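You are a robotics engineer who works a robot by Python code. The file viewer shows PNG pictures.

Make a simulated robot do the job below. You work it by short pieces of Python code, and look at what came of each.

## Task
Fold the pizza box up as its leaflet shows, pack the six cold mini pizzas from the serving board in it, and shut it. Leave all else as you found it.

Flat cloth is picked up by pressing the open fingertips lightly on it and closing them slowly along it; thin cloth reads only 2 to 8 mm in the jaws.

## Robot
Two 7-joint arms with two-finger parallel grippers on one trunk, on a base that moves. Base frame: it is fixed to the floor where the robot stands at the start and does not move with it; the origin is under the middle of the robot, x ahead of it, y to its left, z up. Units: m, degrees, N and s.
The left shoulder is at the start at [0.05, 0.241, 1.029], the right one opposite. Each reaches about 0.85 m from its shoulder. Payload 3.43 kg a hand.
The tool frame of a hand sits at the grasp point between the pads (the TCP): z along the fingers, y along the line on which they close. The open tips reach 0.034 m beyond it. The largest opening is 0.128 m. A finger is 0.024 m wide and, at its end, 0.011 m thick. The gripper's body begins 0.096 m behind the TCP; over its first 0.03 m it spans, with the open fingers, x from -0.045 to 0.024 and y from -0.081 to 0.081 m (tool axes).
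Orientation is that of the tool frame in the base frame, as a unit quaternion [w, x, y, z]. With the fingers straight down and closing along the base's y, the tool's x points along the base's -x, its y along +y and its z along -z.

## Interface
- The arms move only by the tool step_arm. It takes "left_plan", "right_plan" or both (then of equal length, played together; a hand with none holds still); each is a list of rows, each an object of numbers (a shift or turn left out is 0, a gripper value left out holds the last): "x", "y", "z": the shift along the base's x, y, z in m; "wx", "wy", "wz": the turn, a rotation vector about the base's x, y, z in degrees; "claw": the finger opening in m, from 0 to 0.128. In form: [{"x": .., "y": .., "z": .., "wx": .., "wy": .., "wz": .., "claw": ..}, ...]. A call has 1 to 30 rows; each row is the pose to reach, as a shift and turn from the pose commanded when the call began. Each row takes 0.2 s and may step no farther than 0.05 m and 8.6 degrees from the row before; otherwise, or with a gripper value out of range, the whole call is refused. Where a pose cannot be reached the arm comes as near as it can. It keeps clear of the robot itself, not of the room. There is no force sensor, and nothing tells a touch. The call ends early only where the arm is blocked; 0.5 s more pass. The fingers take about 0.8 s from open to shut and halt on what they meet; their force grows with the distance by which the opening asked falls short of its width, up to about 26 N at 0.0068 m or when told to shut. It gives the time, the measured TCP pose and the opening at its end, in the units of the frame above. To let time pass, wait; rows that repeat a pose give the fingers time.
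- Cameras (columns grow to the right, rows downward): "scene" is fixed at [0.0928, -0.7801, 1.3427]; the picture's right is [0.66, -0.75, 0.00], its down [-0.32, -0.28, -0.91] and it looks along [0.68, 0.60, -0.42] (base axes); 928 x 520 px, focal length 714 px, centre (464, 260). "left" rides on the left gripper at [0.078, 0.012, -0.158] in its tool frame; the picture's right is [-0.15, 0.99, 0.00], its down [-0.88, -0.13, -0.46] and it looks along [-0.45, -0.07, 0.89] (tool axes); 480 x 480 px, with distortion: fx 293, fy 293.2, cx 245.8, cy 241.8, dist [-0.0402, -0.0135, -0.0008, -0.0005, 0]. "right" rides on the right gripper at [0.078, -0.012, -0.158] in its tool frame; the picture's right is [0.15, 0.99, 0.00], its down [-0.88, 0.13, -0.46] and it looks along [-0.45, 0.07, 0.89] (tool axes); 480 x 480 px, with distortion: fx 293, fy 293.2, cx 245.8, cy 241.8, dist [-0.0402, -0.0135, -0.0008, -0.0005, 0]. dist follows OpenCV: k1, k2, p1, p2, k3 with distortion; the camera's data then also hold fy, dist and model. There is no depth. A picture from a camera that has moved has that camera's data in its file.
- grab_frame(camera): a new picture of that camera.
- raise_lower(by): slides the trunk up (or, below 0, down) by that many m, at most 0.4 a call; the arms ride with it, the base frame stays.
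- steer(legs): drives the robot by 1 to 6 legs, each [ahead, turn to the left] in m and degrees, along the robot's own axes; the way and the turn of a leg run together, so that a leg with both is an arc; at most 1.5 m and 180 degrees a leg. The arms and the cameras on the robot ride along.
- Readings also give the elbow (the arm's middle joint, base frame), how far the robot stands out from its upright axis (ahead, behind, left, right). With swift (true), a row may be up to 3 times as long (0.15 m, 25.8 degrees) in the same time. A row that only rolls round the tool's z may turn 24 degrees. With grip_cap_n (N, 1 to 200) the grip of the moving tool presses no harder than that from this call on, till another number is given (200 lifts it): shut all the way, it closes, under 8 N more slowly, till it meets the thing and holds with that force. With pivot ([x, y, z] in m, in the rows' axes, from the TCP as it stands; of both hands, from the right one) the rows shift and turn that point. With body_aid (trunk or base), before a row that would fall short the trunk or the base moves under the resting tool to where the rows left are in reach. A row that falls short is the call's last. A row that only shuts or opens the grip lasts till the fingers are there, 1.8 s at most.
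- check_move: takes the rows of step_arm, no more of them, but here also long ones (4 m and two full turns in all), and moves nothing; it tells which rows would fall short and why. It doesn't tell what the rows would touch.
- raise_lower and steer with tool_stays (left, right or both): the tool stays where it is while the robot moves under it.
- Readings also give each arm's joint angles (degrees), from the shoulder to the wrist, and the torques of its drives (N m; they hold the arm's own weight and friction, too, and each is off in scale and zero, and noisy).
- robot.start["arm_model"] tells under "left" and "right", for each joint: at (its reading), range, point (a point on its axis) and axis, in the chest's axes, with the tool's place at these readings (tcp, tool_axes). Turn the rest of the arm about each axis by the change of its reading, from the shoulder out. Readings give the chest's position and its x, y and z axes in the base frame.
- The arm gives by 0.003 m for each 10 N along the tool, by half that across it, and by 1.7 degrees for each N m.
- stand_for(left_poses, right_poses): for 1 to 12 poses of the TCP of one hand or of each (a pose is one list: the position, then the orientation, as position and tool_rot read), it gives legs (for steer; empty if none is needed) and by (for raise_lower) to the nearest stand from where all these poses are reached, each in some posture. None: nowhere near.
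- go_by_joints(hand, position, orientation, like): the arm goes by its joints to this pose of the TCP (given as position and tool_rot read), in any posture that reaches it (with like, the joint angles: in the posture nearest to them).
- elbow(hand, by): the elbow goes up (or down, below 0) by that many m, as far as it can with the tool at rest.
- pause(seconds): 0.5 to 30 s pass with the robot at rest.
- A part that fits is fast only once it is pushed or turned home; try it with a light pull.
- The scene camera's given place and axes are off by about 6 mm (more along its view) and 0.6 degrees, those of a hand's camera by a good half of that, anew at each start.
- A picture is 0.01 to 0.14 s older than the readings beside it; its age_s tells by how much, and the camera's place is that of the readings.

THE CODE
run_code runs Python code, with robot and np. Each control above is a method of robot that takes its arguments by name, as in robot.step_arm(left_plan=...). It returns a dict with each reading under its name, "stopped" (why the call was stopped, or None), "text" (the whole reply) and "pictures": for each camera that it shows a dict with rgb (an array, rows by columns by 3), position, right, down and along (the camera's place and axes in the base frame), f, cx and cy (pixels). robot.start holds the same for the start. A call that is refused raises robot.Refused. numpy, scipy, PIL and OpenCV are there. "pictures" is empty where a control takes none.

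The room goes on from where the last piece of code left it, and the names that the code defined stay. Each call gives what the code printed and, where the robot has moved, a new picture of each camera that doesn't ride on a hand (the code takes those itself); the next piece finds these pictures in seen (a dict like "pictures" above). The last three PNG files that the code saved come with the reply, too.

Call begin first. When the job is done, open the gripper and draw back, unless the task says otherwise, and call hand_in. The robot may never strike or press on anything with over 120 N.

Request:
begin()

```text
The code runs in /workdir/runs/start0.
time_s: 0.0
left_position: [0.3683, -0.0579, 1.0356]
left_tool_rot: [0.0, 0.0, 1.0, 0.0]
left_width: 0.128
left_joint angles: [124.0, 1.6, -85.8, 78.3, -57.3, 100.8, -98.9]
left_joint torques: [11.07, 4.06, 4.53, -3.64, -0.05, -0.21, -0.01]
left_elbow: [0.3086, 0.231, 1.205]
right_position: [0.3327, -0.385, 1.0584]
right_tool_rot: [0.0, 0.0, 1.0, 0.0]
right_width: 0.1277
right_joint angles: [-3.1, 119.9, 32.6, 102.6, -52.7, 107.6, -151.7]
right_joint torques: [5.63, 8.22, 4.99, -3.15, 0.04, 0.02, -0.01]
right_elbow: [0.0763, -0.504, 1.1911]
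trunk travel left (down, up): [-0.2, 0.201]
robot x, y, heading: [0.0025, -0.0019, -0.1]
stands out: [0.413, 0.28, 0.295, 0.577]
chest position: [0.0001, -0.0005, 1.0291]
chest axes: [[1.0, 0.0, 0.0], [0.0, 1.0, 0.0], [0.0, 0.0, 1.0]]
at 0 s; pictures: scene
```

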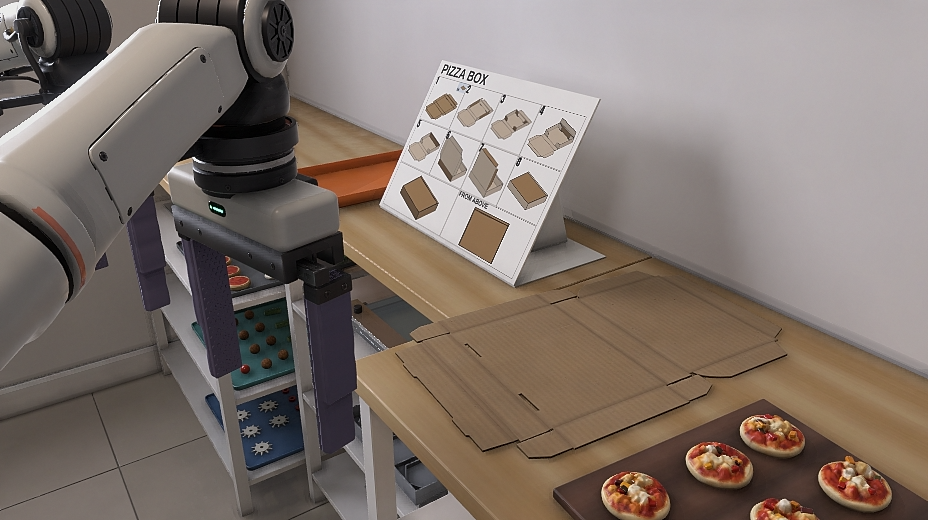

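```python
from PIL import Image
import cv2, json
print(robot.start.keys())
print(robot.start['text'])
print(robot.start['arm_model'])
def save(p,name,scale=1):
    im=Image.fromarray(p['rgb'])
    if scale!=1: im=im.resize((int(im.width*scale),int(im.height*scale)),Image.LANCZOS)
    im.save(name)
for c in ['left','right']:
    r=robot.grab_frame(camera=c)
    p=r['pictures'][c]
    print({k:v for k,v in p.items() if k!='rgb'})
    save(p,c+'.png',2)
p=robot.start['pictures']['scene']
print({k:v for k,v in p.items() if k!='rgb'})
Image.fromarray(p['rgb'][50:300,370:620]).resize((1250,1250),Image.LANCZOS).save('leaf.png')
```

```text
dict_keys(['stopped', 'text', 'time_s', 'left_position', 'left_tool_rot', 'left_width', 'left_joint angles', 'left_joint torques', 'left_elbow', 'right_position', 'right_tool_rot', 'right_width', 'right_joint angles', 'right_joint torques', 'right_elbow', 'trunk travel left (down, up)', 'robot x, y, heading', 'stands out', 'chest position', 'chest axes', 'pictures', 'arm_model'])
time_s: 0.0
left_position: [0.3683, -0.0579, 1.0356]
left_tool_rot: [0.0, 0.0, 1.0, 0.0]
left_width: 0.128
left_joint angles: [124.0, 1.6, -85.8, 78.3, -57.3, 100.8, -98.9]
left_joint torques: [11.07, 4.06, 4.53, -3.64, -0.05, -0.21, -0.01]
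left_elbow: [0.3086, 0.231, 1.205]
right_position: [0.3327, -0.385, 1.0584]
right_tool_rot: [0.0, 0.0, 1.0, 0.0]
right_width: 0.1277
right_joint angles: [-3.1, 119.9, 32.6, 102.6, -52.7, 107.6, -151.7]
right_joint torques: [5.63, 8.22, 4.99, -3.15, 0.04, 0.02, -0.01]
right_elbow: [0.0763, -0.504, 1.1911]
trunk travel left (down, up): [-0.2, 0.201]
robot x, y, heading: [0.0025, -0.0019, -0.1]
stands out: [0.413, 0.28, 0.295, 0.577]
chest position: [0.0001, -0.0005, 1.0291]
chest axes: [[1.0, 0.0, 0.0], [0.0, 1.0, 0.0], [0.0, 0.0, 1.0]]
{'left': {'at': [123.98, 1.62, -85.82, 78.26, -57.25, 100.83, -98.86], 'range': [[-66.0, 170.0], [-23.0, 147.0], [-147.0, 147.0], [2.0, 144.0], [-164.0, 164.0], [-115.0, 115.0], [-172.0, 172.0]], 'point': [[0.05, 0.1767, 0.0], [0.05, 0.2411, 0.0], [0.1271, 0.2438, 0.052], [0.3066, 0.23, 0.1747], [0.3375, 0.1414, 0.2034], [0.3684, -0.0565, 0.2418], [0.3684, -0.0565, 0.1868]], 'axis': [[0.0, -1.0, 0.0], [-0.5589, 0.0, 0.8292], [-0.8289, -0.0283, -0.5587], [0.5591, -0.0729, -0.8259], [-0.1517, 0.9703, -0.1883], [0.988, 0.1545, 0.0003], [-0.0004, 0.0004, 1.0]], 'slides': [False, False, False, False, False, False, False], 'tcp': [0.3685, -0.0566, 0.0058], 'tool_axes': [[-1.0, -0.0005, -0.0004], [-0.0005, 1.0, -0.0004], [0.0004, -0.0004, -1.0]]}, 'right': {'at': [-3.11, 119.92, 32.6, 102.56, -52.71, 107.57, -151.69], 'range': [[-66.0, 170.0], [-23.0, 147.0], [-147.0, 147.0], [2.0, 144.0], [-164.0, 164.0], [-115.0, 115.0], [-172.0, 172.0]], 'point': [[0.05, -0.1768, 0.0], [0.05, -0.2412, 0.0], [0.0525, -0.3218, 0.0463], [0.0757, -0.5045, 0.1628], [0.1607, -0.4769, 0.2034], [0.332, -0.385, 0.265], [0.332, -0.385, 0.21]], 'axis': [[0.0, -1.0, 0.0], [-0.9985, 0.0, 0.0543], [0.0271, -0.8667, 0.4981], [-0.4984, 0.4202, 0.7583], [0.8399, 0.4508, 0.3022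], [-0.4729, 0.8811, -0.0001], [0.0003, 0.0, -1.0]], 'slides': [False, False, False, False, False, False, False], 'tcp': [0.3321, -0.3849, 0.029], 'tool_axes': [[-1.0, 0.0014, -0.0003], [0.0014, 1.0, 0.0], [0.0003, 0.0, -1.0]]}}
{'position': array([ 0.2913, -0.0454,  1.1935]), 'right': array([ 1.469e-01,  9.892e-01, -7.000e-04]), 'down': array([ 0.88  , -0.1303,  0.4567]), 'along': array([ 0.4517, -0.0676, -0.8896]), 'f': 293.0, 'cx': 245.8, 'cy': 241.8, 'fy': 293.2, 'dist': array([-0.0402, -0.0135, -0.0008, -0.0005,  0.    ]), 'model': 'radial', 'age_s': 0.104}
{'position': array([ 0.2547, -0.3951,  1.2161]), 'right': array([-1.442e-01,  9.895e-01,  6.000e-04]), 'down': array([0.8802, 0.1279, 0.457 ]), 'along': array([ 0.4521,  0.0664, -0.8895]), 'f': 293.0, 'cx': 245.8, 'cy': 241.8, 'fy': 293.2, 'dist': array([-0.0402, -0.0135, -0.0008, -0.0005,  0.    ]), 'model': 'radial', 'age_s': 0.108}
{'position': array([ 0.0928, -0.7801,  1.3427]), 'right': array([ 0.6626, -0.749 ,  0.    ]), 'down': array([-0.3163, -0.2798, -0.9065]), 'along': array([ 0.6789,  0.6006, -0.4223]), 'f': 714.3, 'cx': 464.0, 'cy': 260.0, 'age_s': 0.088}
at 0 s; pictures: left.png, right.png, leaf.png
```

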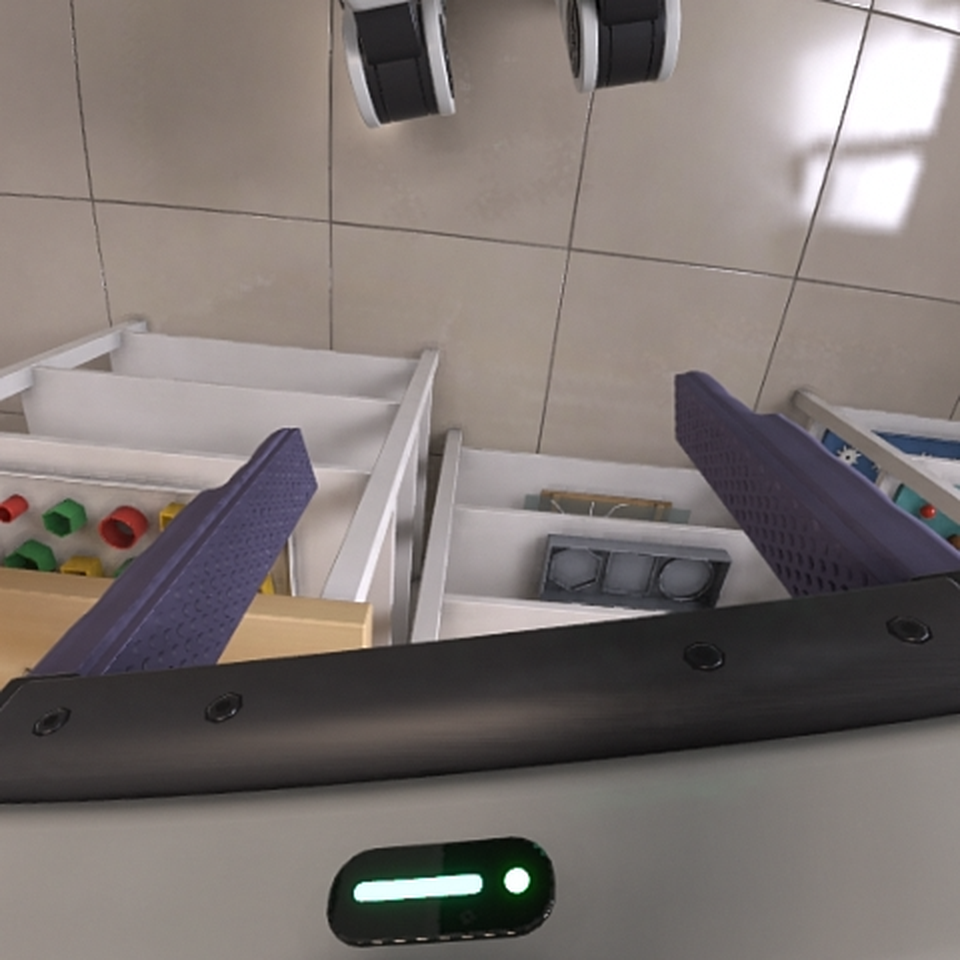

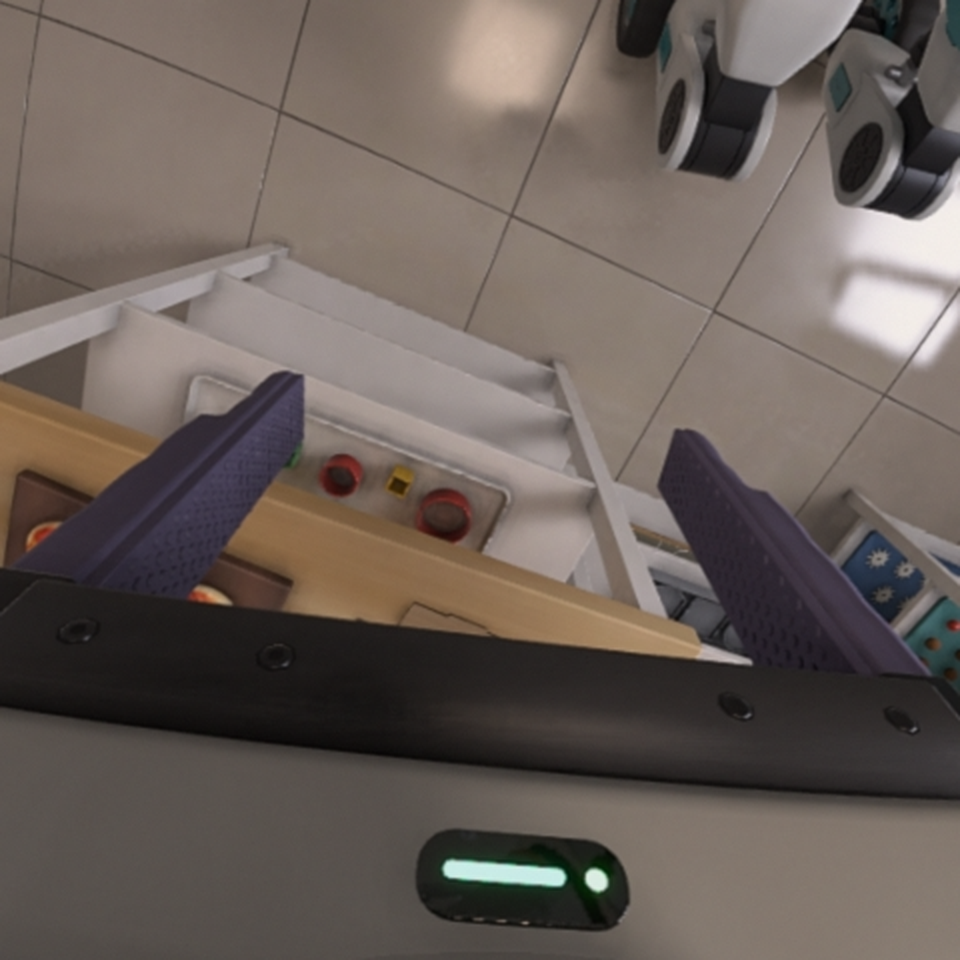

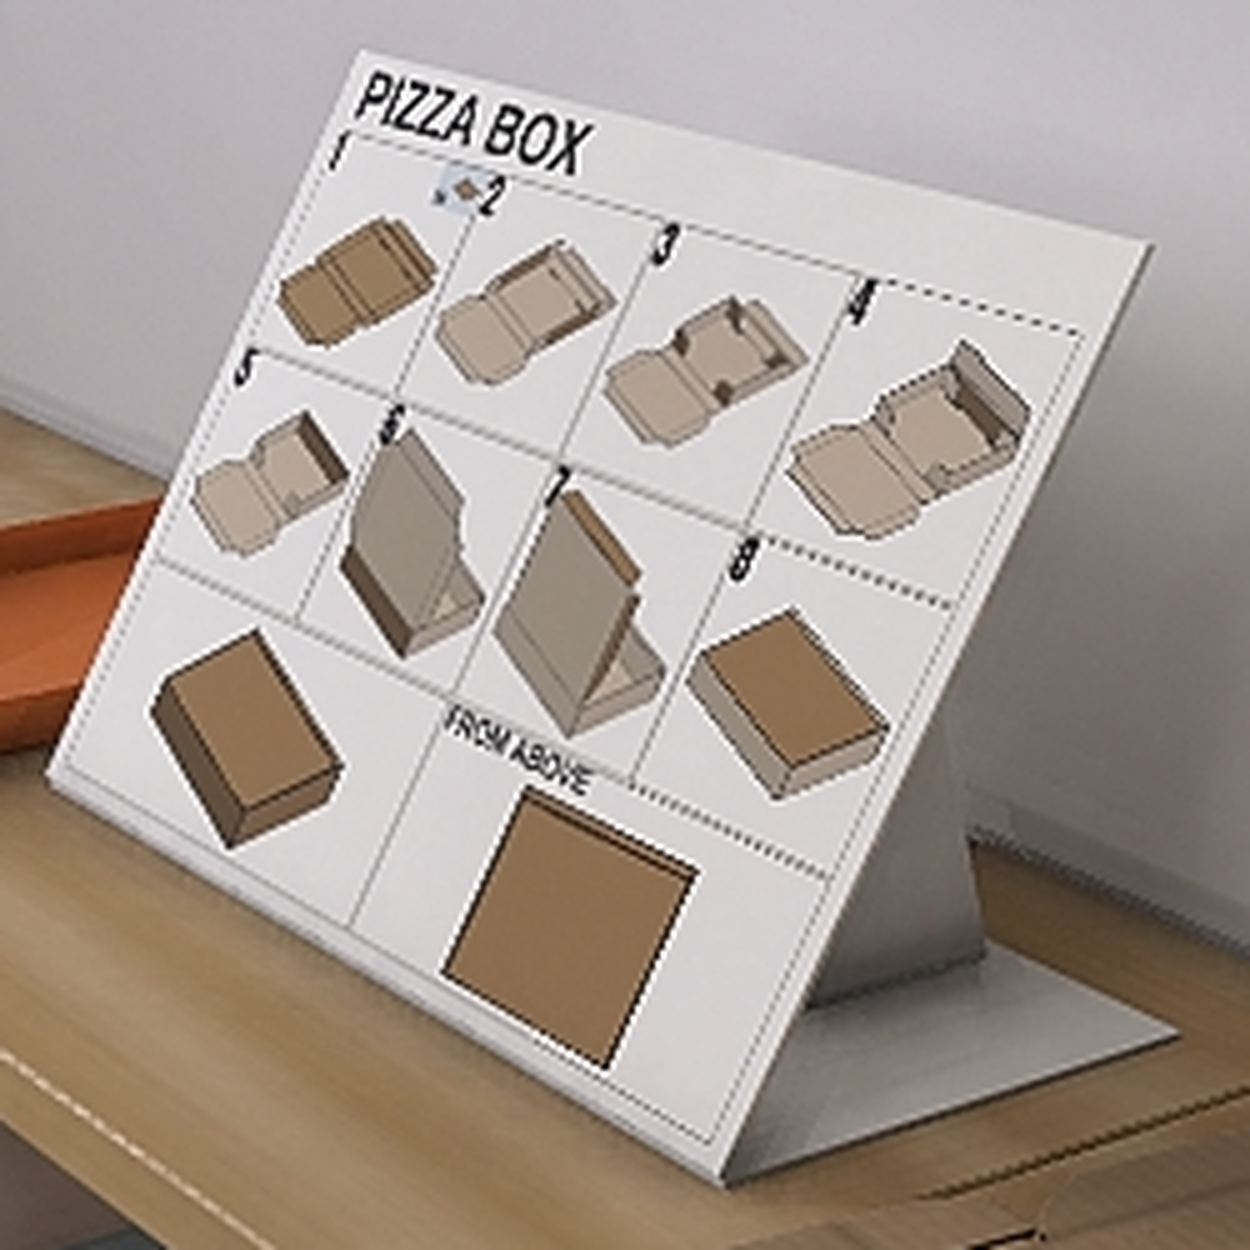

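```python
from scipy.spatial.transform import Rotation as R, Slerp
import time
np.set_printoptions(precision=4,suppress=True,linewidth=150)
def ray(p,u,v):
    if 'dist' in p and p['dist'] is not None:
        K=np.array([[p['f'],0,p['cx']],[0,p['fy'],p['cy']],[0,0,1]])
        x,y=cv2.undistortPoints(np.array([[[u,v]]],float),K,np.array(p['dist']))[0,0]
    else:
        x=(u-p['cx'])/p['f']; y=(v-p['cy'])/p['f']
    d=np.array(p['along'])+x*np.array(p['right'])+y*np.array(p['down'])
    return np.array(p['position']),d/np.linalg.norm(d)
def onz(p,u,v,z):
    o,d=ray(p,u,v); return o+d*(z-o[2])/d[2]
def proj(p,P):
    P=np.atleast_2d(P)-np.array(p['position'])
    z=P@np.array(p['along']); x=P@np.array(p['right'])/z; y=P@np.array(p['down'])/z
    if 'dist' in p and p['dist'] is not None:
        k1,k2,p1,p2,k3=p['dist']; r2=x*x+y*y; s=1+k1*r2+k2*r2*r2+k3*r2**3
        xd=x*s+2*p1*x*y+p2*(r2+2*x*x); yd=y*s+p1*(r2+2*y*y)+2*p2*x*y
        return np.stack([p['f']*xd+p['cx'],p['fy']*yd+p['cy']],-1)
    return np.stack([p['f']*x+p['cx'],p['f']*y+p['cy']],-1)
def tri(obs):
    A=np.zeros((3,3));b=np.zeros(3)
    rs=[ray(*o) for o in obs]
    for o,d in rs:
        M=np.eye(3)-np.outer(d,d);A+=M;b+=M@o
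    X=np.linalg.solve(A,b)
    return X,[round(float(np.linalg.norm(np.cross(X-o,d))),4) for o,d in rs]
def grab(c):
    return robot.grab_frame(camera=c)['pictures'][c]
S0=robot.start['pictures']['scene']; L0=grab('left'); R0=grab('right')
print(tri([(S0,356,362),(L0,371/2,603/2),(R0,699/2,632/2)]))
print(tri([(S0,554,490),(R0,293/2,580/2)]))
print(tri([(S0,527,457),(R0,413/2,602/2)]))
Image.fromarray(S0['rgb'][240:480,380:800]).resize((1680,960),Image.LANCZOS).save('blank.png')
```

```text
(array([ 0.5607, -0.1776,  0.8452]), [0.0097, 0.0051, 0.0046])
(array([ 0.5331, -0.5025,  0.8662]), [0.0003, 0.0003])
(array([ 0.5995, -0.4177,  0.8065]), [0.0086, 0.0086])
at 0 s; pictures: blank.png
```

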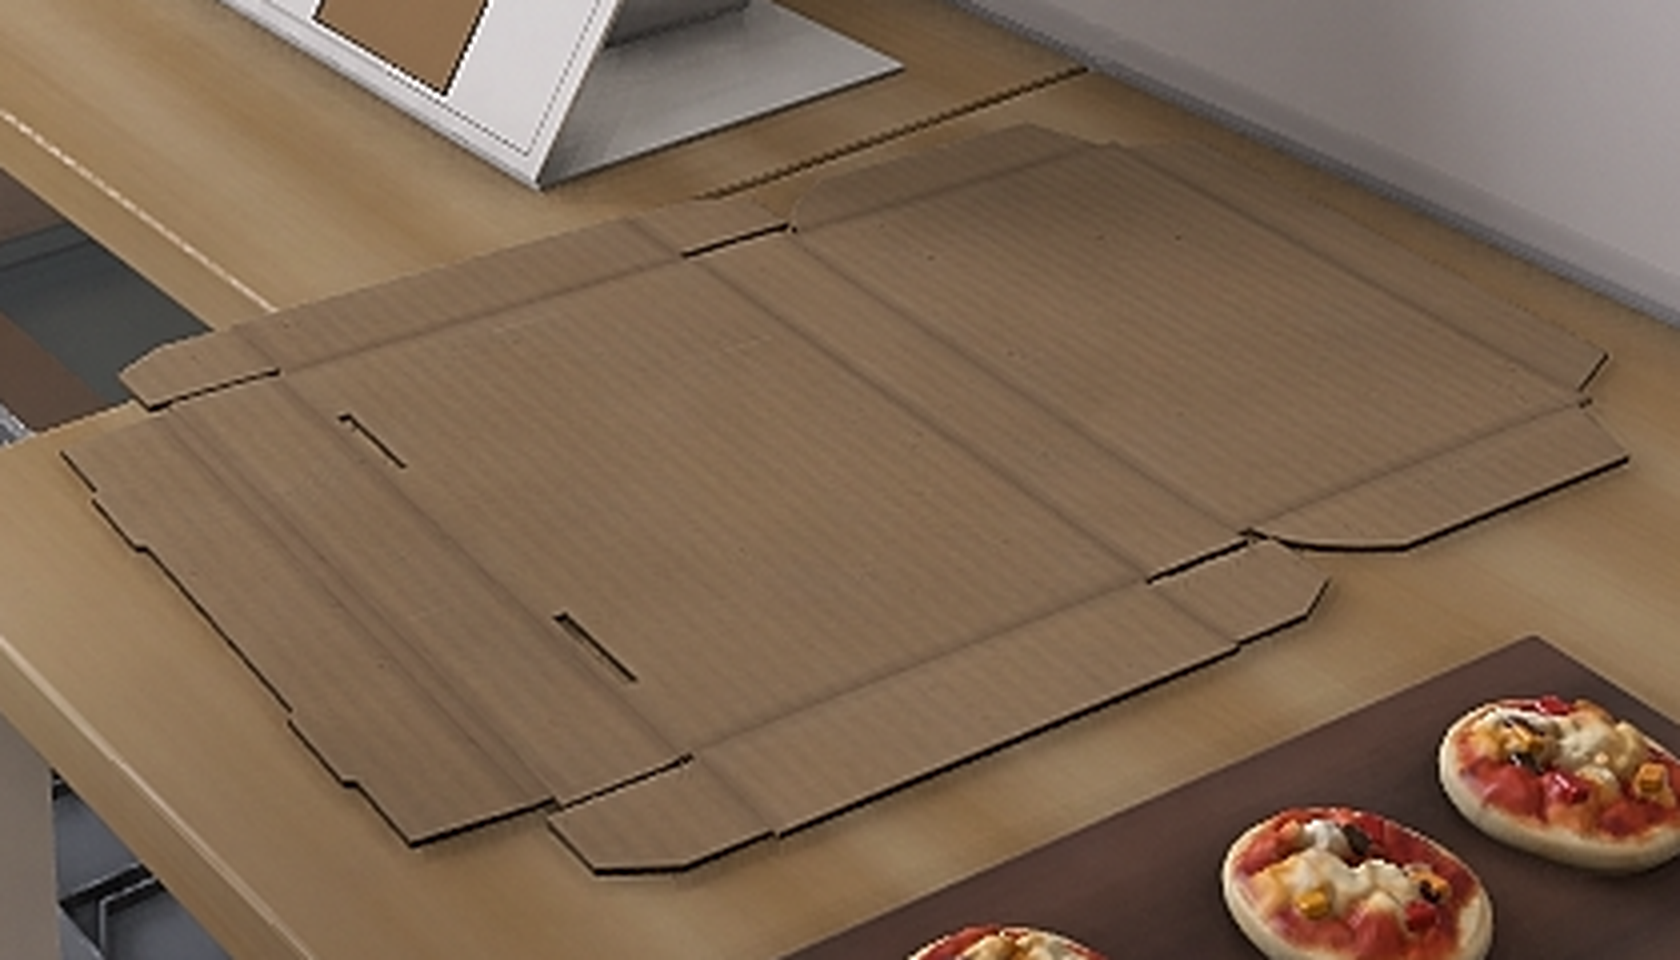

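```python
def sc(u,v,z=0.853): return onz(S0,380+u/4,240+v/4,z)
for n,(u,v) in dict(innerL=(62,452),innerR=(413,845),baseFL=(280,372),baseFR=(690,757),baseBL=(685,256),baseBR=(1148,580),lidBL=(793,230),lidBR=(1250,532),lidFL=(1100,148),lidFR=(1585,402),tuckR=(1607,355),sideRf=(778,835),sideRb=(1238,648),leafR=(540,187),leafRb=(903,67),wall=(1090,68),wall2=(1680,320),board=(1532,636)).items():
    print(n,sc(u,v))
for n,(u,v) in dict(leafL=(380,207),tablecorner=(356,362),tablefront=(495,519),notch=(447,316),p1=(636,497),p2=(719,465),p3=(772,436),p4=(855,486)).items():
    print(n,onz(S0,u,v,0.85))
top=robot.grab_frame(camera='scene')['pictures']['scene']
import matplotlib
print(matplotlib.__version__)
```

```text
innerL [ 0.6132 -0.2037  0.853 ]
innerR [ 0.5435 -0.4079  0.853 ]
baseFL [ 0.6953 -0.2222  0.853 ]
baseFR [ 0.6201 -0.4407  0.853 ]
baseBL [ 0.8511 -0.2763  0.853 ]
baseBR [ 0.7772 -0.4945  0.853 ]
lidBL [ 0.8935 -0.2943  0.853 ]
lidBR [ 0.8207 -0.5059  0.853 ]
lidFL [ 1.029  -0.3458  0.853 ]
lidFR [ 0.9639 -0.5545  0.853 ]
tuckR [ 0.9993 -0.549   0.853 ]
sideRf [ 0.6091 -0.4761  0.853 ]
sideRb [ 0.7635 -0.5293  0.853 ]
leafR [ 0.8595 -0.2041  0.853 ]
leafRb [ 1.0435 -0.2493  0.853 ]
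wall [ 1.0934 -0.3072  0.853 ]
wall2 [ 1.0399 -0.5593  0.853 ]
board [ 0.8246 -0.5898  0.853 ]
leafL [0.9594 0.2044 0.85  ]
tablecorner [ 0.5693 -0.1783  0.85  ]
tablefront [ 0.4818 -0.474   0.85  ]
notch [ 0.7303 -0.1844  0.85  ]
p1 [ 0.5926 -0.557   0.85  ]
p2 [ 0.6882 -0.5975  0.85  ]
p3 [ 0.7694 -0.6208  0.85  ]
p4 [ 0.747  -0.7092  0.85  ]
Traceback (most recent call last):
  File "code3", line 8, in <module>
    import matplotlib
ModuleNotFoundError: No module named 'matplotlib'
at 0 s; pictures: none, as the robot has not moved
```

```python
print('wheels',onz(L0,400/2,125/2,0.05),onz(L0,625/2,88/2,0.05),onz(R0,710/2,178/2,0.05),onz(R0,890/2,215/2,0.05))
print('shelf feet',onz(L0,135/2,322/2,0),onz(L0,430/2,352/2,0),onz(L0,455/2,432/2,0),onz(L0,805/2,392/2,0),onz(R0,280/2,247/2,0),onz(R0,557/2,362/2,0))
def q2R(q): return R.from_quat([q[1],q[2],q[3],q[0]])
def R2q(r):
    q=r.as_quat(); return [float(q[3]),float(q[0]),float(q[1]),float(q[2])]
ST={'last':robot.start}
CMD={}
def sync(r=None,hands=('left','right')):
    r=r or ST['last']
    for h in hands: CMD[h]=[np.array(r[h+'_position'],float),q2R(r[h+'_tool_rot'])]
sync()
def meas(h):
    r=ST['last']; return np.array(r[h+'_position'],float),q2R(r[h+'_tool_rot'])
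def ori(z,x):
    z=np.array(z,float);z/=np.linalg.norm(z);x=np.array(x,float);x=x-z*(x@z);x/=np.linalg.norm(x)
    return R.from_matrix(np.stack([x,np.cross(z,x),z],1))
def rowfor(h,P,Q,claw=None):
    d=np.array(P)-CMD[h][0]; w=(Q*CMD[h][1].inv()).as_rotvec(degrees=True)
    row=dict(x=float(d[0]),y=float(d[1]),z=float(d[2]),wx=float(w[0]),wy=float(w[1]),wz=float(w[2]))
    if claw is not None: row['claw']=float(claw)
    return row
def chk(h,poses):
    r=robot.check_move(**{h+'_plan':[rowfor(h,P,Q) for P,Q in poses]})
    return r['text']
print(chk('left',[((0.78,0.04,1.07),ori((0.66,-0.15,-0.75),(-1,0.25,0)))]))
help(robot)
```

```text
wheels [ 0.1752 -0.1854  0.05  ] [0.1755 0.1951 0.05  ] [ 0.1825 -0.0091  0.05  ] [0.1836 0.3472 0.05  ]
shelf feet [ 0.4241 -0.8024  0.    ] [ 0.578  -0.2168  0.    ] [ 0.7599 -0.1968  0.    ] [0.7777 0.5624 0.    ] [ 0.4191 -0.7876  0.    ] [ 0.5674 -0.2092  0.    ]
left hand would fall short: row 1 (row 1: the arm is stretched; short by 0.056 m and 6.0 degrees; the last pose is in reach with the trunk moved by 0.1 m; with body_aid the robot looks for a place from which the rows are in reach)
Help on Robot in module __main__ object:

class Robot(builtins.object)
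 |  Methods defined here:
 |
 |  __getattr__(self, name)
 |
 |  __init__(self)
 |      Initialize self.  See help(type(self)) for accurate signature.
 |
 |  ----------------------------------------------------------------------
 |  Data descriptors defined here:
 |
 |  __dict__
 |      dictionary for instance variables
 |
 |  __weakref__
 |      list of weak references to the object
 |
 |  ----------------------------------------------------------------------
 |  Data and other attributes defined here:
 |
 |  Refused = <class '__main__.Refused'>
at 0 s; pictures: scene
```

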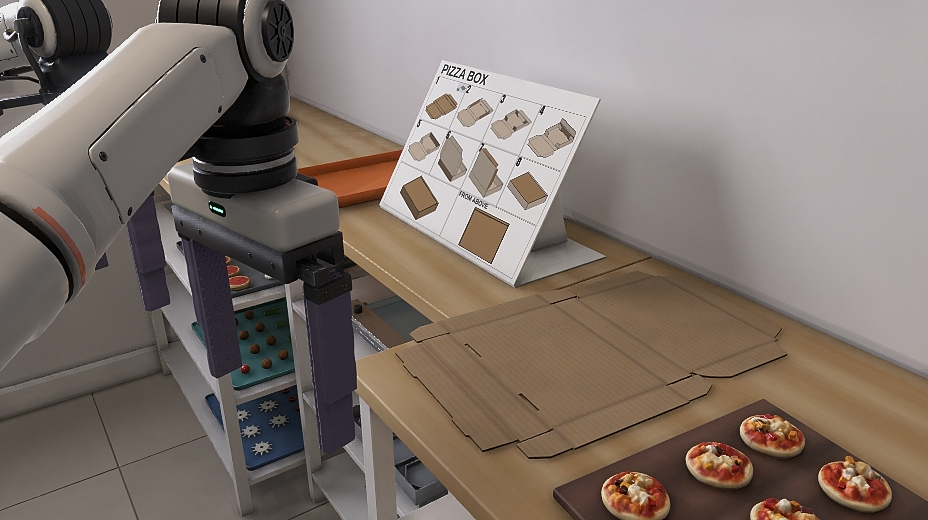

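```python
CLAW={'left':0.128,'right':0.128}
def show(r):
    s='t=%.1f'%r['time_s']
    for h in ('left','right'):
        P=np.array(r[h+'_position']);Q=q2R(r[h+'_tool_rot'])
        s+=' | %s %s w=%.4f err=%s %.1fdeg'%(h[0],P,r[h+'_width'],np.round((P-CMD[h][0])*1000,1),np.degrees((Q*CMD[h][1].inv()).magnitude()))
    if r.get('stopped'): s+=' STOPPED: '+str(r['stopped'])
    print(s)
def play(plans,verbose=True,**kw):
    """plans: {hand:[(P,Q,claw or None),...]} absolute rows, equal length; split in calls of 30"""
    n=len(next(iter(plans.values())))
    for i in range(0,n,30):
        args={h+'_plan':[rowfor(h,*row) for row in pl[i:i+30]] for h,pl in plans.items()}
        r=robot.step_arm(**args,**kw); ST['last']=r
        for h,pl in plans.items():
            seg=pl[i:i+30]
            CMD[h]=[np.array(seg[-1][0],float),seg[-1][1]]
            for row in seg:
                if row[2] is not None: CLAW[h]=row[2]
        if r.get('stopped'):
            show(r); print(r['text']); sync(r,tuple(plans)); raise RuntimeError('stopped')
    if verbose: show(r)
    return r
def lin(P0,Q0,P1,Q1,n):
    w=(Q1*Q0.inv()).as_rotvec()
    return [(np.array(P0)+(np.array(P1)-np.array(P0))*t,R.from_rotvec(w*t)*Q0) for t in np.arange(1,n+1)/n]
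def nsteps(P0,Q0,P1,Q1,v,w):
    return max(1,int(np.ceil(np.linalg.norm(np.array(P1)-np.array(P0))/v-1e-9)),int(np.ceil(np.degrees((Q1*Q0.inv()).magnitude())/w-1e-9)))
def path(h,wps,v=0.03,w=7,claw=None):
    P,Q=CMD[h]; rows=[]
    for wp in wps:
        P1=P if wp[0] is None else np.array(wp[0],float); Q1=Q if wp[1] is None else wp[1]
        rows+=[(a,b,claw) for a,b in lin(P,Q,P1,Q1,nsteps(P,Q,P1,Q1,v,w))]
        P,Q=P1,Q1
    return rows
def mv(h,P=None,Q=None,v=0.03,w=7,claw=None,**kw):
    return play({h:path(h,[(P,Q)],v,w,claw)},**kw)
def mvs(h,wps,v=0.03,w=7,claw=None,**kw):
    return play({h:path(h,wps,v,w,claw)},**kw)
def mv2(L,Rr,v=0.03,w=7,**kw):
    t={'left':L,'right':Rr}
    t={h:(CMD[h][0] if a[0] is None else a[0],CMD[h][1] if a[1] is None else a[1]) for h,a in t.items()}
    n=max(nsteps(*CMD[h],*t[h],v,w) for h in t)
    return play({h:[(a,b,None) for a,b in lin(*CMD[h],*t[h],n)] for h in t},**kw)
def grip(h,c,**kw):
    return play({h:[(CMD[h][0],CMD[h][1],c)]},**kw)
def other(f,**kw):
    r=getattr(robot,f)(**kw); ST['last']=r; sync(r); show(r); return r
r=other('raise_lower',by=0.15)
print(r['text'])
Qv=ori((0.66,-0.17,-0.75),(-1,0.26,0))
print(chk('left',[((0.76,0.04,1.09),Qv)]))
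```

```text
t=2.4 | l [ 0.3688 -0.0567  1.1837] w=0.1280 err=[0. 0. 0.] 0.0deg | r [ 0.3316 -0.3846  1.2078] w=0.1277 err=[0. 0. 0.] 0.0deg
time_s: 2.4
left_position: [0.3688, -0.0567, 1.1837]
left_tool_rot: [0.0, 0.0, 1.0, 0.0]
left_width: 0.128
left_joint angles: [124.0, 1.7, -85.9, 78.2, -57.2, 100.8, -98.9]
left_joint torques: [11.68, 3.32, 5.26, -3.68, 0.04, -0.11, -0.03]
left_elbow: [0.3083, 0.2307, 1.3536]
right_position: [0.3316, -0.3846, 1.2078]
right_tool_rot: [0.0, 0.0, 1.0, 0.0]
right_width: 0.1277
right_joint angles: [-3.1, 120.0, 32.5, 102.4, -52.6, 107.6, -151.8]
right_joint torques: [5.45, 8.52, 5.28, -3.43, 0.1, 0.1, -0.05]
right_elbow: [0.0792, -0.5031, 1.3411]
trunk travel left (down, up): [-0.35, 0.051]
robot x, y, heading: [0.0025, -0.0019, -0.1]
stands out: [0.414, 0.28, 0.295, 0.576]
chest position: [-0.001, -0.0005, 1.1785]
chest axes: [[1.0, 0.0, -0.0001], [0.0, 1.0, 0.0], [0.0001, 0.0, 1.0]]
every row is in reach
at 2 s; pictures: scene
```

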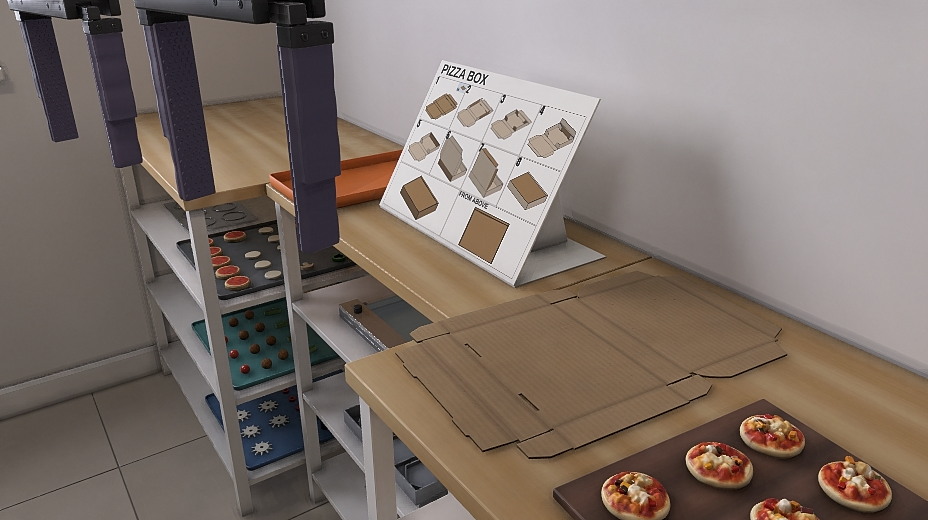

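```python
mv('left',(0.76,0.04,1.09),Qv,v=0.04)
L1=grab('left')
Image.fromarray(L1['rgb'][::-1,::-1]).resize((1200,1200),Image.LANCZOS).save('left.png')
```

```text
t=5.2 | l [0.7596 0.0403 1.0904] w=0.1280 err=[-0.4  0.3  0.4] 0.2deg | r [ 0.3313 -0.385   1.2081] w=0.1277 err=[-0.3 -0.4  0.3] 0.0deg
at 5 s; pictures: scene, left.png
```

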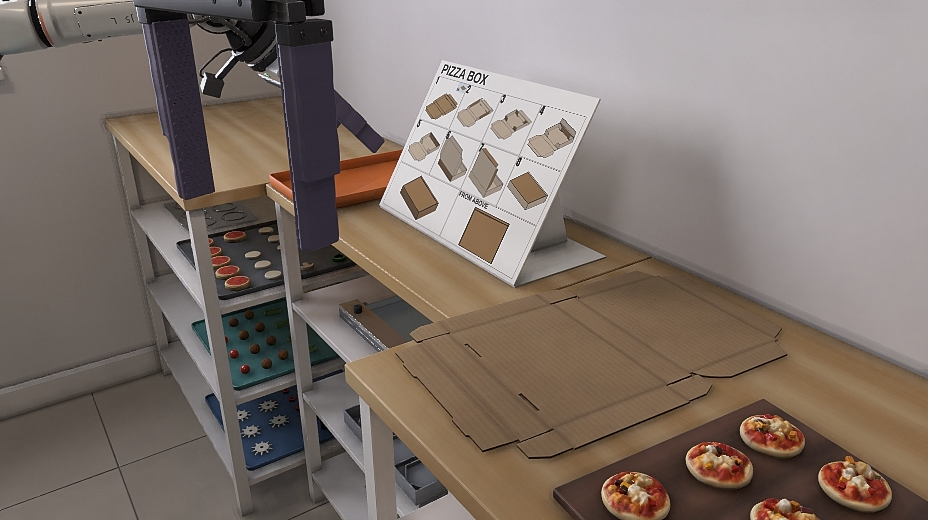

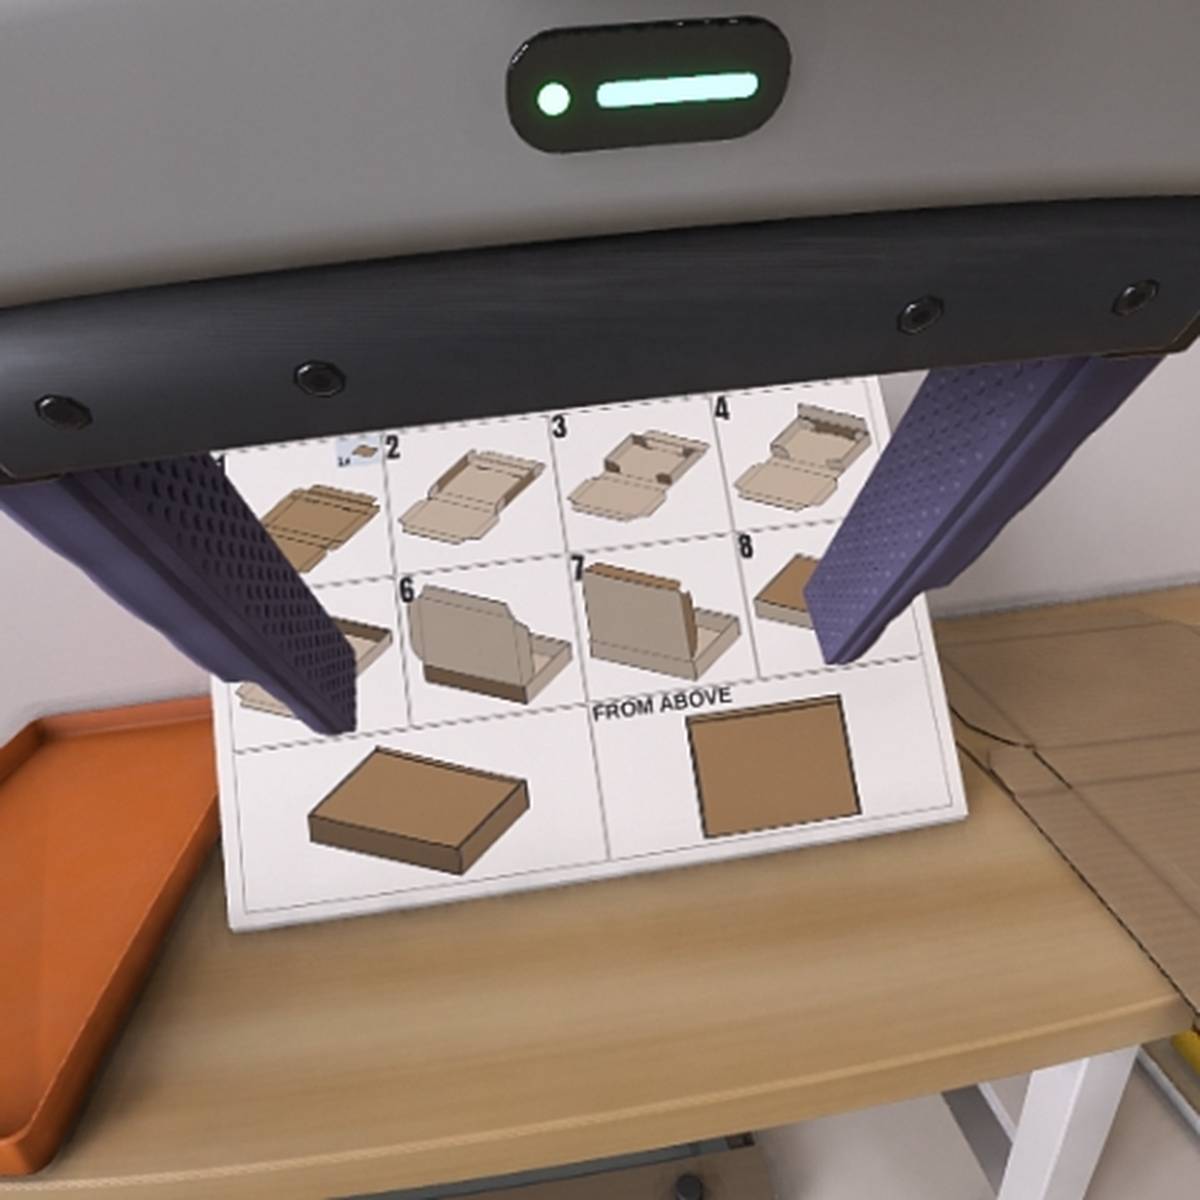

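```python
Qv2=ori((0.70,-0.18,-0.70),(-1,0.26,0))
print(chk('left',[((0.80,0.03,1.19),Qv2)]))
mv('left',(0.79,0.03,1.19),Qv2,v=0.04)
L2=grab('left')
im=L2['rgb'][::-1,::-1]
Image.fromarray(im[180:440,70:420]).resize((1400,1040),Image.LANCZOS).save('left.png')
```

```text
left hand would fall short: row 1 (row 1: joint 7 at its end (1 is at the shoulder); short by 0.047 m and 1.0 degrees; no clear posture reaches the last pose from here; it does with the base 0.1 m ahead and 0.0 to the left; it does with the tool turned by [-8.0, -29.0, 0.0] degrees about the base axes; with body_aid the robot looks for a place from which the rows are in reach)
t=6.2 | l [0.781  0.0331 1.1616] w=0.1280 err=[ -9.    3.1 -28.4] 1.0deg | r [ 0.3317 -0.3846  1.2081] w=0.1277 err=[0.1 0.  0.3] 0.0deg
at 6 s; pictures: scene, left.png
```

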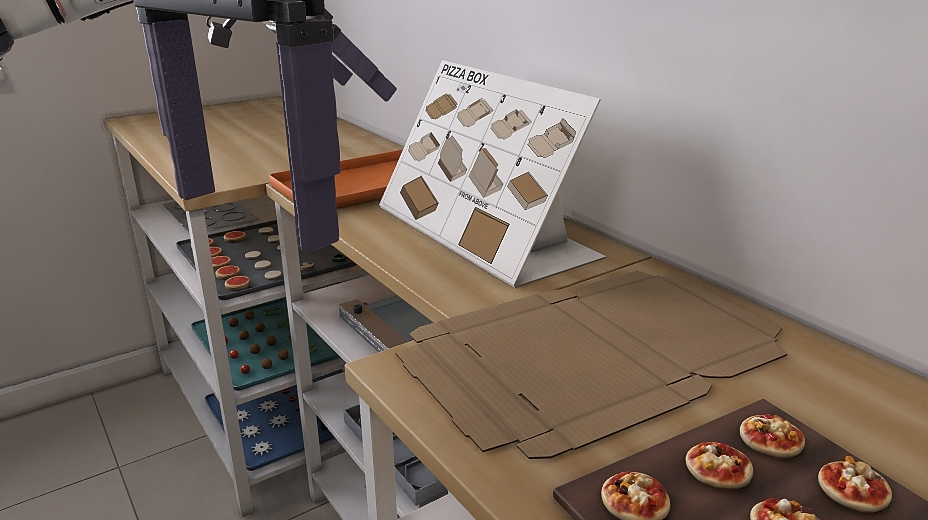

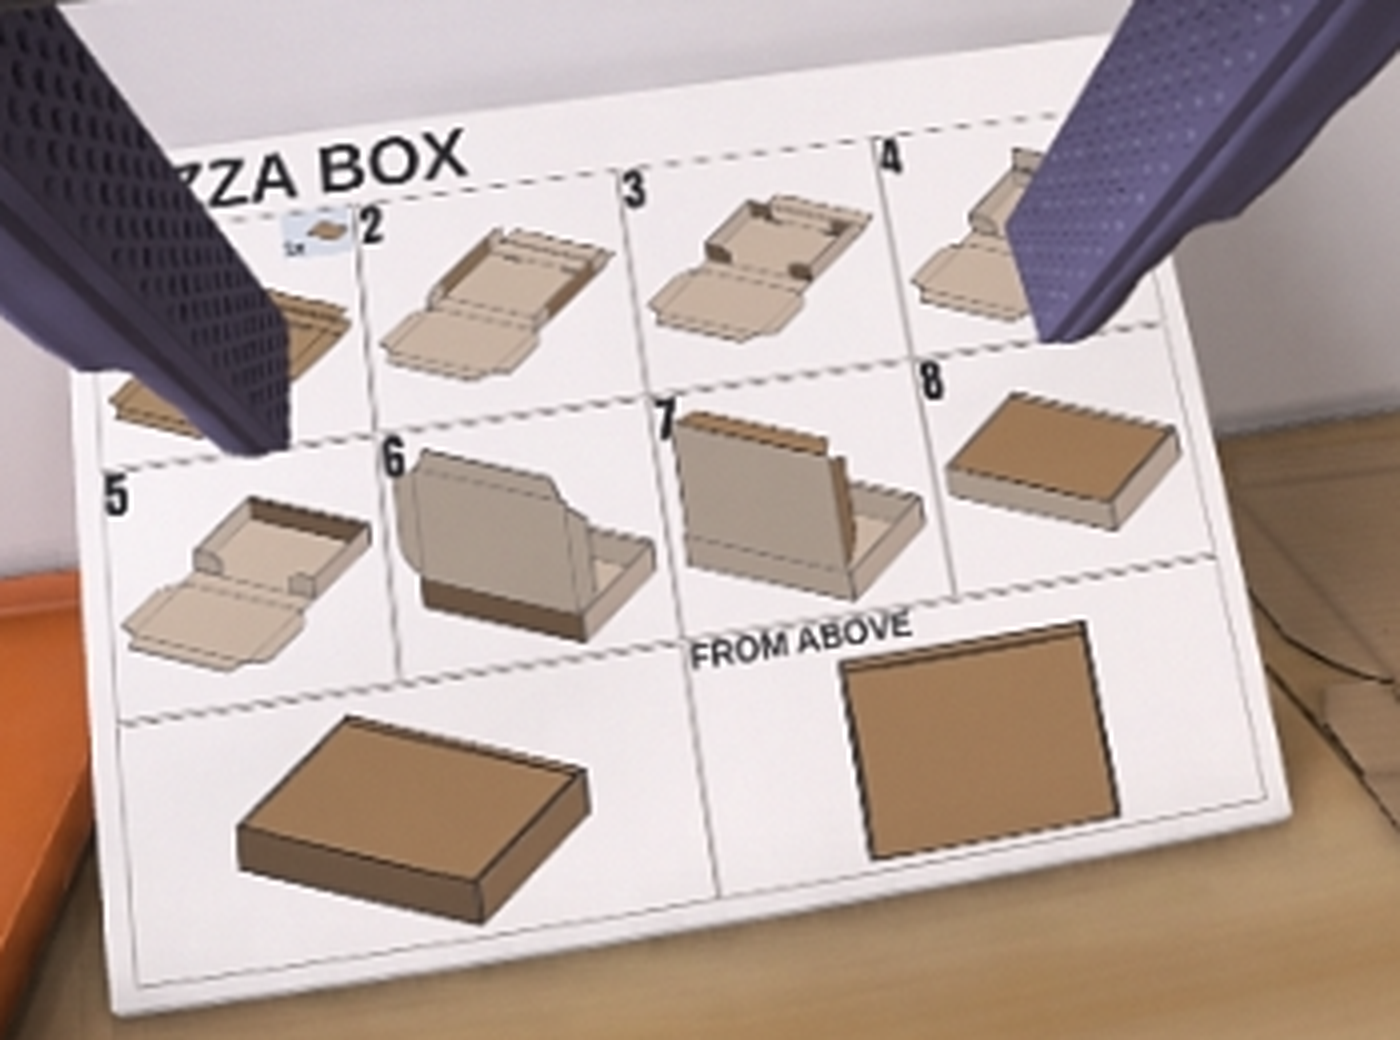

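```python
print(ST['last']['text'])
sync()
AM=robot.start['arm_model']
def fkc(h,q,allp=False):
    m=AM[h]; Rm=np.eye(3); t=np.zeros(3); pts=[];axs=[]
    for i in range(7):
        a=np.array(m['axis'][i]);a=a/np.linalg.norm(a);p=np.array(m['point'][i])
        pts.append(Rm@p+t);axs.append(Rm@a)
        Ri=R.from_rotvec(a*np.radians(q[i]-m['at'][i])).as_matrix()
        t=Rm@(p-Ri@p)+t; Rm=Rm@Ri
    P=Rm@np.array(m['tcp'])+t; Q=Rm@np.array(m['tool_axes']).T
    return (P,Q,np.array(pts),np.array(axs)) if allp else (P,Q)
def chest(r=None):
    r=r or ST['last']; return np.array(r['chest position']),np.array(r['chest axes']).T
def fk(h,q,ch=None):
    c,A=ch or chest(); P,Q,pts,axs=fkc(h,q,True)
    return A@P+c,A@Q,pts@A.T+c,axs@A.T
for h in ('left','right'):
    P,Q,pts,_=fk(h,ST['last'][h+'_joint angles']); print(P,meas(h)[0],np.degrees((R.from_matrix(Q)*meas(h)[1].inv()).magnitude()))
    print(fkc(h,np.zeros(7),True))
mv('left',(0.45,0.1,1.12),ori((0,0,-1),(-1,-0.3,0)),v=0.04)
print(ST['last']['text'])
```

```text
time_s: 6.2
left_position: [0.781, 0.0331, 1.1616]
left_tool_rot: [0.379, 0.118, 0.917, -0.049]
left_width: 0.128
left_joint angles: [104.9, -11.2, -90.8, 9.4, -89.3, 59.2, -172.6]
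left_joint torques: [16.94, 1.77, 0.57, -0.43, -0.23, -1.05, 0.04]
left_elbow: [0.3394, 0.1607, 1.2554]
left hand out of reach, approached as far as the arm can: row 3 (row 3: joint 7 at its end (1 is at the shoulder); short by 0.031 m and 1.0 degrees)
right_position: [0.3317, -0.3846, 1.2081]
right_tool_rot: [0.0, 0.0, 1.0, 0.0]
right_width: 0.1277
right_joint angles: [-3.1, 120.1, 32.6, 102.3, -52.6, 107.6, -151.9]
right_joint torques: [5.83, 7.56, 4.97, -3.27, 0.02, 0.01, -0.02]
right_elbow: [0.0784, -0.5027, 1.341]
left joints allow a turn about the tool's z of: [0.0, -340.0]
trunk travel left (down, up): [-0.35, 0.051]
robot x, y, heading: [0.0025, -0.0019, -0.1]
stands out: [0.83, 0.28, 0.301, 0.576]
chest position: [-0.0009, -0.0002, 1.1784]
chest axes: [[1.0, 0.0001, -0.0002], [-0.0001, 1.0, -0.0004], [0.0002, 0.0004, 1.0]]
[0.7788 0.0323 1.1616] [0.781  0.0331 1.1616] 0.06743867889086445
(array([ 0.0501,  0.2411, -0.846 ]), array([[-1.    ,  0.0001, -0.    ],
       [ 0.0001,  1.    , -0.0001],
       [ 0.    , -0.0001, -1.    ]]), array([[ 0.05  ,  0.1767,  0.    ],
       [ 0.05  ,  0.2411,  0.    ],
       [ 0.05  ,  0.2412, -0.093 ],
       [ 0.07  ,  0.2411, -0.31  ],
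       [ 0.05  ,  0.2411, -0.406 ],
       [ 0.05  ,  0.2411, -0.61  ],
       [ 0.05  ,  0.2411, -0.665 ]]), array([[ 0.    , -1.    ,  0.    ],
       [ 1.    ,  0.    ,  0.    ],
       [-0.    , -0.    ,  1.    ],
       [ 0.    , -1.    ,  0.    ],
       [ 0.    ,  0.0001,  1.    ],
       [-0.0001, -1.    ,  0.    ],
       [ 0.    ,  0.0001,  1.    ]]))
[ 0.3316 -0.3852  1.2087] [ 0.3317 -0.3846  1.2081] 0.05296907496208379
(array([ 0.05  , -0.2411, -0.846 ]), array([[-1., -0.,  0.],
       [-0.,  1.,  0.],
       [-0.,  0., -1.]]), array([[ 0.05  , -0.1768,  0.    ],
       [ 0.05  , -0.2412,  0.    ],
       [ 0.05  , -0.2412, -0.093 ],
       [ 0.07  , -0.2412, -0.31  ],
       [ 0.05  , -0.2412, -0.4061],
       [ 0.05  , -0.2412, -0.61  ],
       [ 0.05  , -0.2412, -0.665 ]]), array([[ 0.    , -1.    ,  0.    ],
       [-1.    ,  0.    ,  0.    ],
       [-0.    , -0.0001, -1.    ],
       [-0.0001, -1.    ,  0.    ],
       [-0.0001, -0.    , -1.    ],
       [-0.0001, -1.    ,  0.    ],
       [ 0.    ,  0.    , -1.    ]]))
t=8.7 | l [0.4479 0.1019 1.1192] w=0.1280 err=[-2.1  1.9 -0.8] 0.4deg | r [ 0.3317 -0.3851  1.208 ] w=0.1277 err=[ 0.  -0.5 -0.1] 0.0deg
time_s: 8.7
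left_position: [0.4479, 0.1019, 1.1192]
left_tool_rot: [0.001, -0.148, 0.989, 0.002]
left_width: 0.128
left_joint angles: [116.5, 26.5, -93.2, 90.5, -66.3, 98.5, -98.0]
left_joint torques: [12.02, -0.49, 6.03, -3.31, 0.03, -0.13, -0.02]
left_elbow: [0.3094, 0.3627, 1.3038]
right_position: [0.3317, -0.3851, 1.208]
right_tool_rot: [0.0, 0.0, 1.0, 0.0]
right_width: 0.1277
right_joint angles: [-3.1, 120.2, 32.6, 102.2, -52.5, 107.7, -151.9]
right_joint torques: [5.87, 8.24, 4.93, -2.99, -0.02, 0.0, 0.0]
right_elbow: [0.0756, -0.5037, 1.343]
left joints allow a turn about the tool's z of: [70.0, -300.0]
trunk travel left (down, up): [-0.35, 0.051]
robot x, y, heading: [0.0025, -0.0019, -0.1]
stands out: [0.496, 0.28, 0.422, 0.576]
chest position: [-0.0002, -0.0006, 1.1761]
chest axes: [[1.0, 0.0, -0.0002], [0.0, 1.0, 0.0002], [0.0002, -0.0002, 1.0]]
at 9 s; pictures: scene
```

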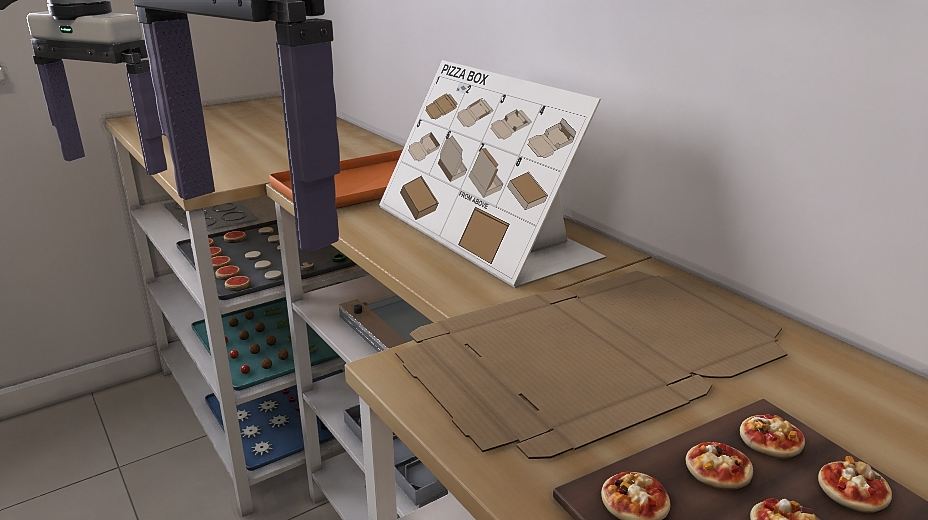

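```python
def ik(h,P,Q,q0,ch=None,iters=200,wq=None):
    q=np.array(q0,float); lo,hi=np.array(AM[h]['range']).T; lo=lo+2; hi=hi-2
    Qm=Q.as_matrix()
    for it in range(iters):
        p,Rm,pts,axs=fk(h,q,ch)
        e=np.r_[np.array(P)-p,0.25*R.from_matrix(Qm@Rm.T).as_rotvec()]
        if np.linalg.norm(e)<2e-4: break
        J=np.r_[np.cross(axs,p-pts).T,0.25*axs.T]
        free=np.ones(7,bool)
        for _ in range(3):
            Jf=J*free
            dq=Jf.T@np.linalg.solve(Jf@Jf.T+1e-4*np.eye(6),e)
            dq=np.degrees(dq); s=min(1,12/max(1e-9,abs(dq).max())); dq*=s
            bad=((q+dq<lo)|(q+dq>hi))&free&((q<=lo+1e-6)|(q>=hi-1e-6))
            if not bad.any(): break
            free&=~bad
        q=np.clip(q+dq,lo,hi)
    return q,np.linalg.norm(e)
Ql=ori((0.1,-0.85,-0.5),(0,0,-1))
print(chk('left',[((0.42,-0.05,1.15),Ql)]))
Ql=ori((-0.1,-0.85,-0.5),(0,0,-1))
print(chk('right',[((0.33,-0.5,1.15),Ql)]))
Ql=ori((-0.3,-0.7,-0.6),(0,0,-1))
print(chk('right',[((0.33,-0.5,1.15),Ql)]))
Ql=ori((0,0,-1),(0.3,1,0))
print(chk('right',[((0.33,-0.42,1.2),Ql)]))
Ql=ori((0,0,-1),(-0.3,1,0))
print(chk('right',[((0.33,-0.42,1.2),Ql)]))
```

```text
left hand would fall short: row 1 (row 1: joint 7 at its end (1 is at the shoulder); short by 0.016 m and 12.0 degrees; another posture of the arm reaches the last pose; with body_aid the robot looks for a place from which the rows are in reach)
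every row is in reach
every row is in reach
every row is in reach
every row is in reach
at 9 s; pictures: scene
```

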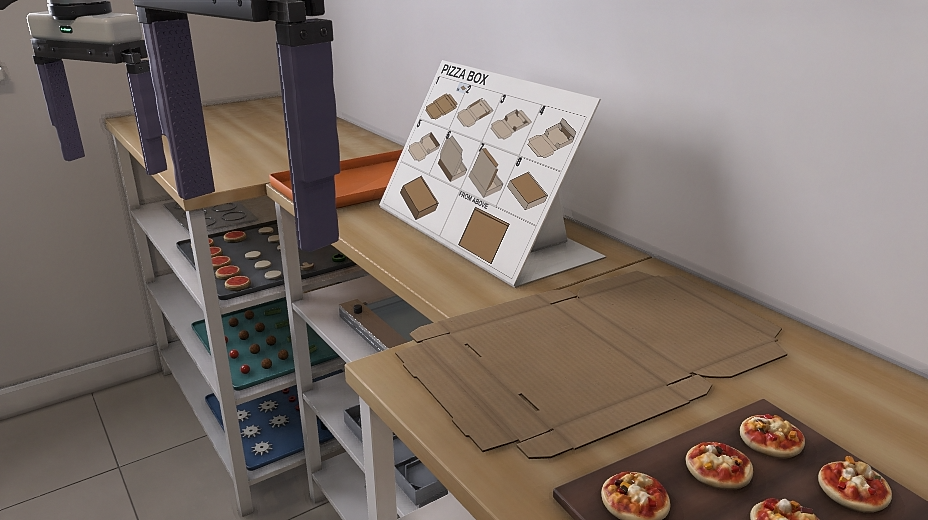

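```python
Ql=ori((-0.3,-0.7,-0.6),(0,0,-1))
mv('right',(0.33,-0.5,1.15),Ql,v=0.04)
R1=grab('right')
im=Image.fromarray(R1['rgb'][::-1,::-1]).resize((960,960),Image.LANCZOS); im.save('right.png')
print(proj(R1,[S0['position'],[0.093,-0.78,0],[0.093,-0.78,0.8]]))
print(ST['last']['text'])
```

```text
t=12.6 | l [0.45   0.1009 1.1189] w=0.1280 err=[ 0.   0.9 -1.1] 0.2deg | r [ 0.3299 -0.4995  1.1492] w=0.1277 err=[-0.1  0.5 -0.8] 0.4deg
[[ 149.9596  386.324 ]
 [ 243.4479 -123.5433]
 [ 197.6187   97.1802]]
time_s: 12.6
left_position: [0.45, 0.1009, 1.1189]
left_tool_rot: [-0.001, -0.146, 0.989, 0.001]
left_width: 0.128
left_joint angles: [116.2, 26.3, -93.2, 90.3, -66.4, 98.4, -98.2]
left_joint torques: [12.44, 0.44, 5.52, -2.81, 0.0, -0.18, 0.01]
left_elbow: [0.3069, 0.3607, 1.3037]
right_position: [0.3299, -0.4995, 1.1492]
right_tool_rot: [0.242, 0.751, 0.493, -0.366]
right_width: 0.1277
right_joint angles: [-17.7, 142.1, 11.9, 110.1, -78.3, 105.2, -39.6]
right_joint torques: [8.09, 6.38, 3.6, -3.62, -0.58, 0.68, 0.01]
right_elbow: [0.1452, -0.4268, 1.4083]
right joints allow a turn about the tool's z of: [210.0, -130.0]
trunk travel left (down, up): [-0.35, 0.051]
robot x, y, heading: [0.0025, -0.0019, -0.1]
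stands out: [0.497, 0.28, 0.422, 0.561]
chest position: [0.0, 0.0, 1.1795]
chest axes: [[1.0, 0.0, -0.0003], [0.0, 1.0, 0.0002], [0.0003, -0.0002, 1.0]]
at 13 s; pictures: scene, right.png
```

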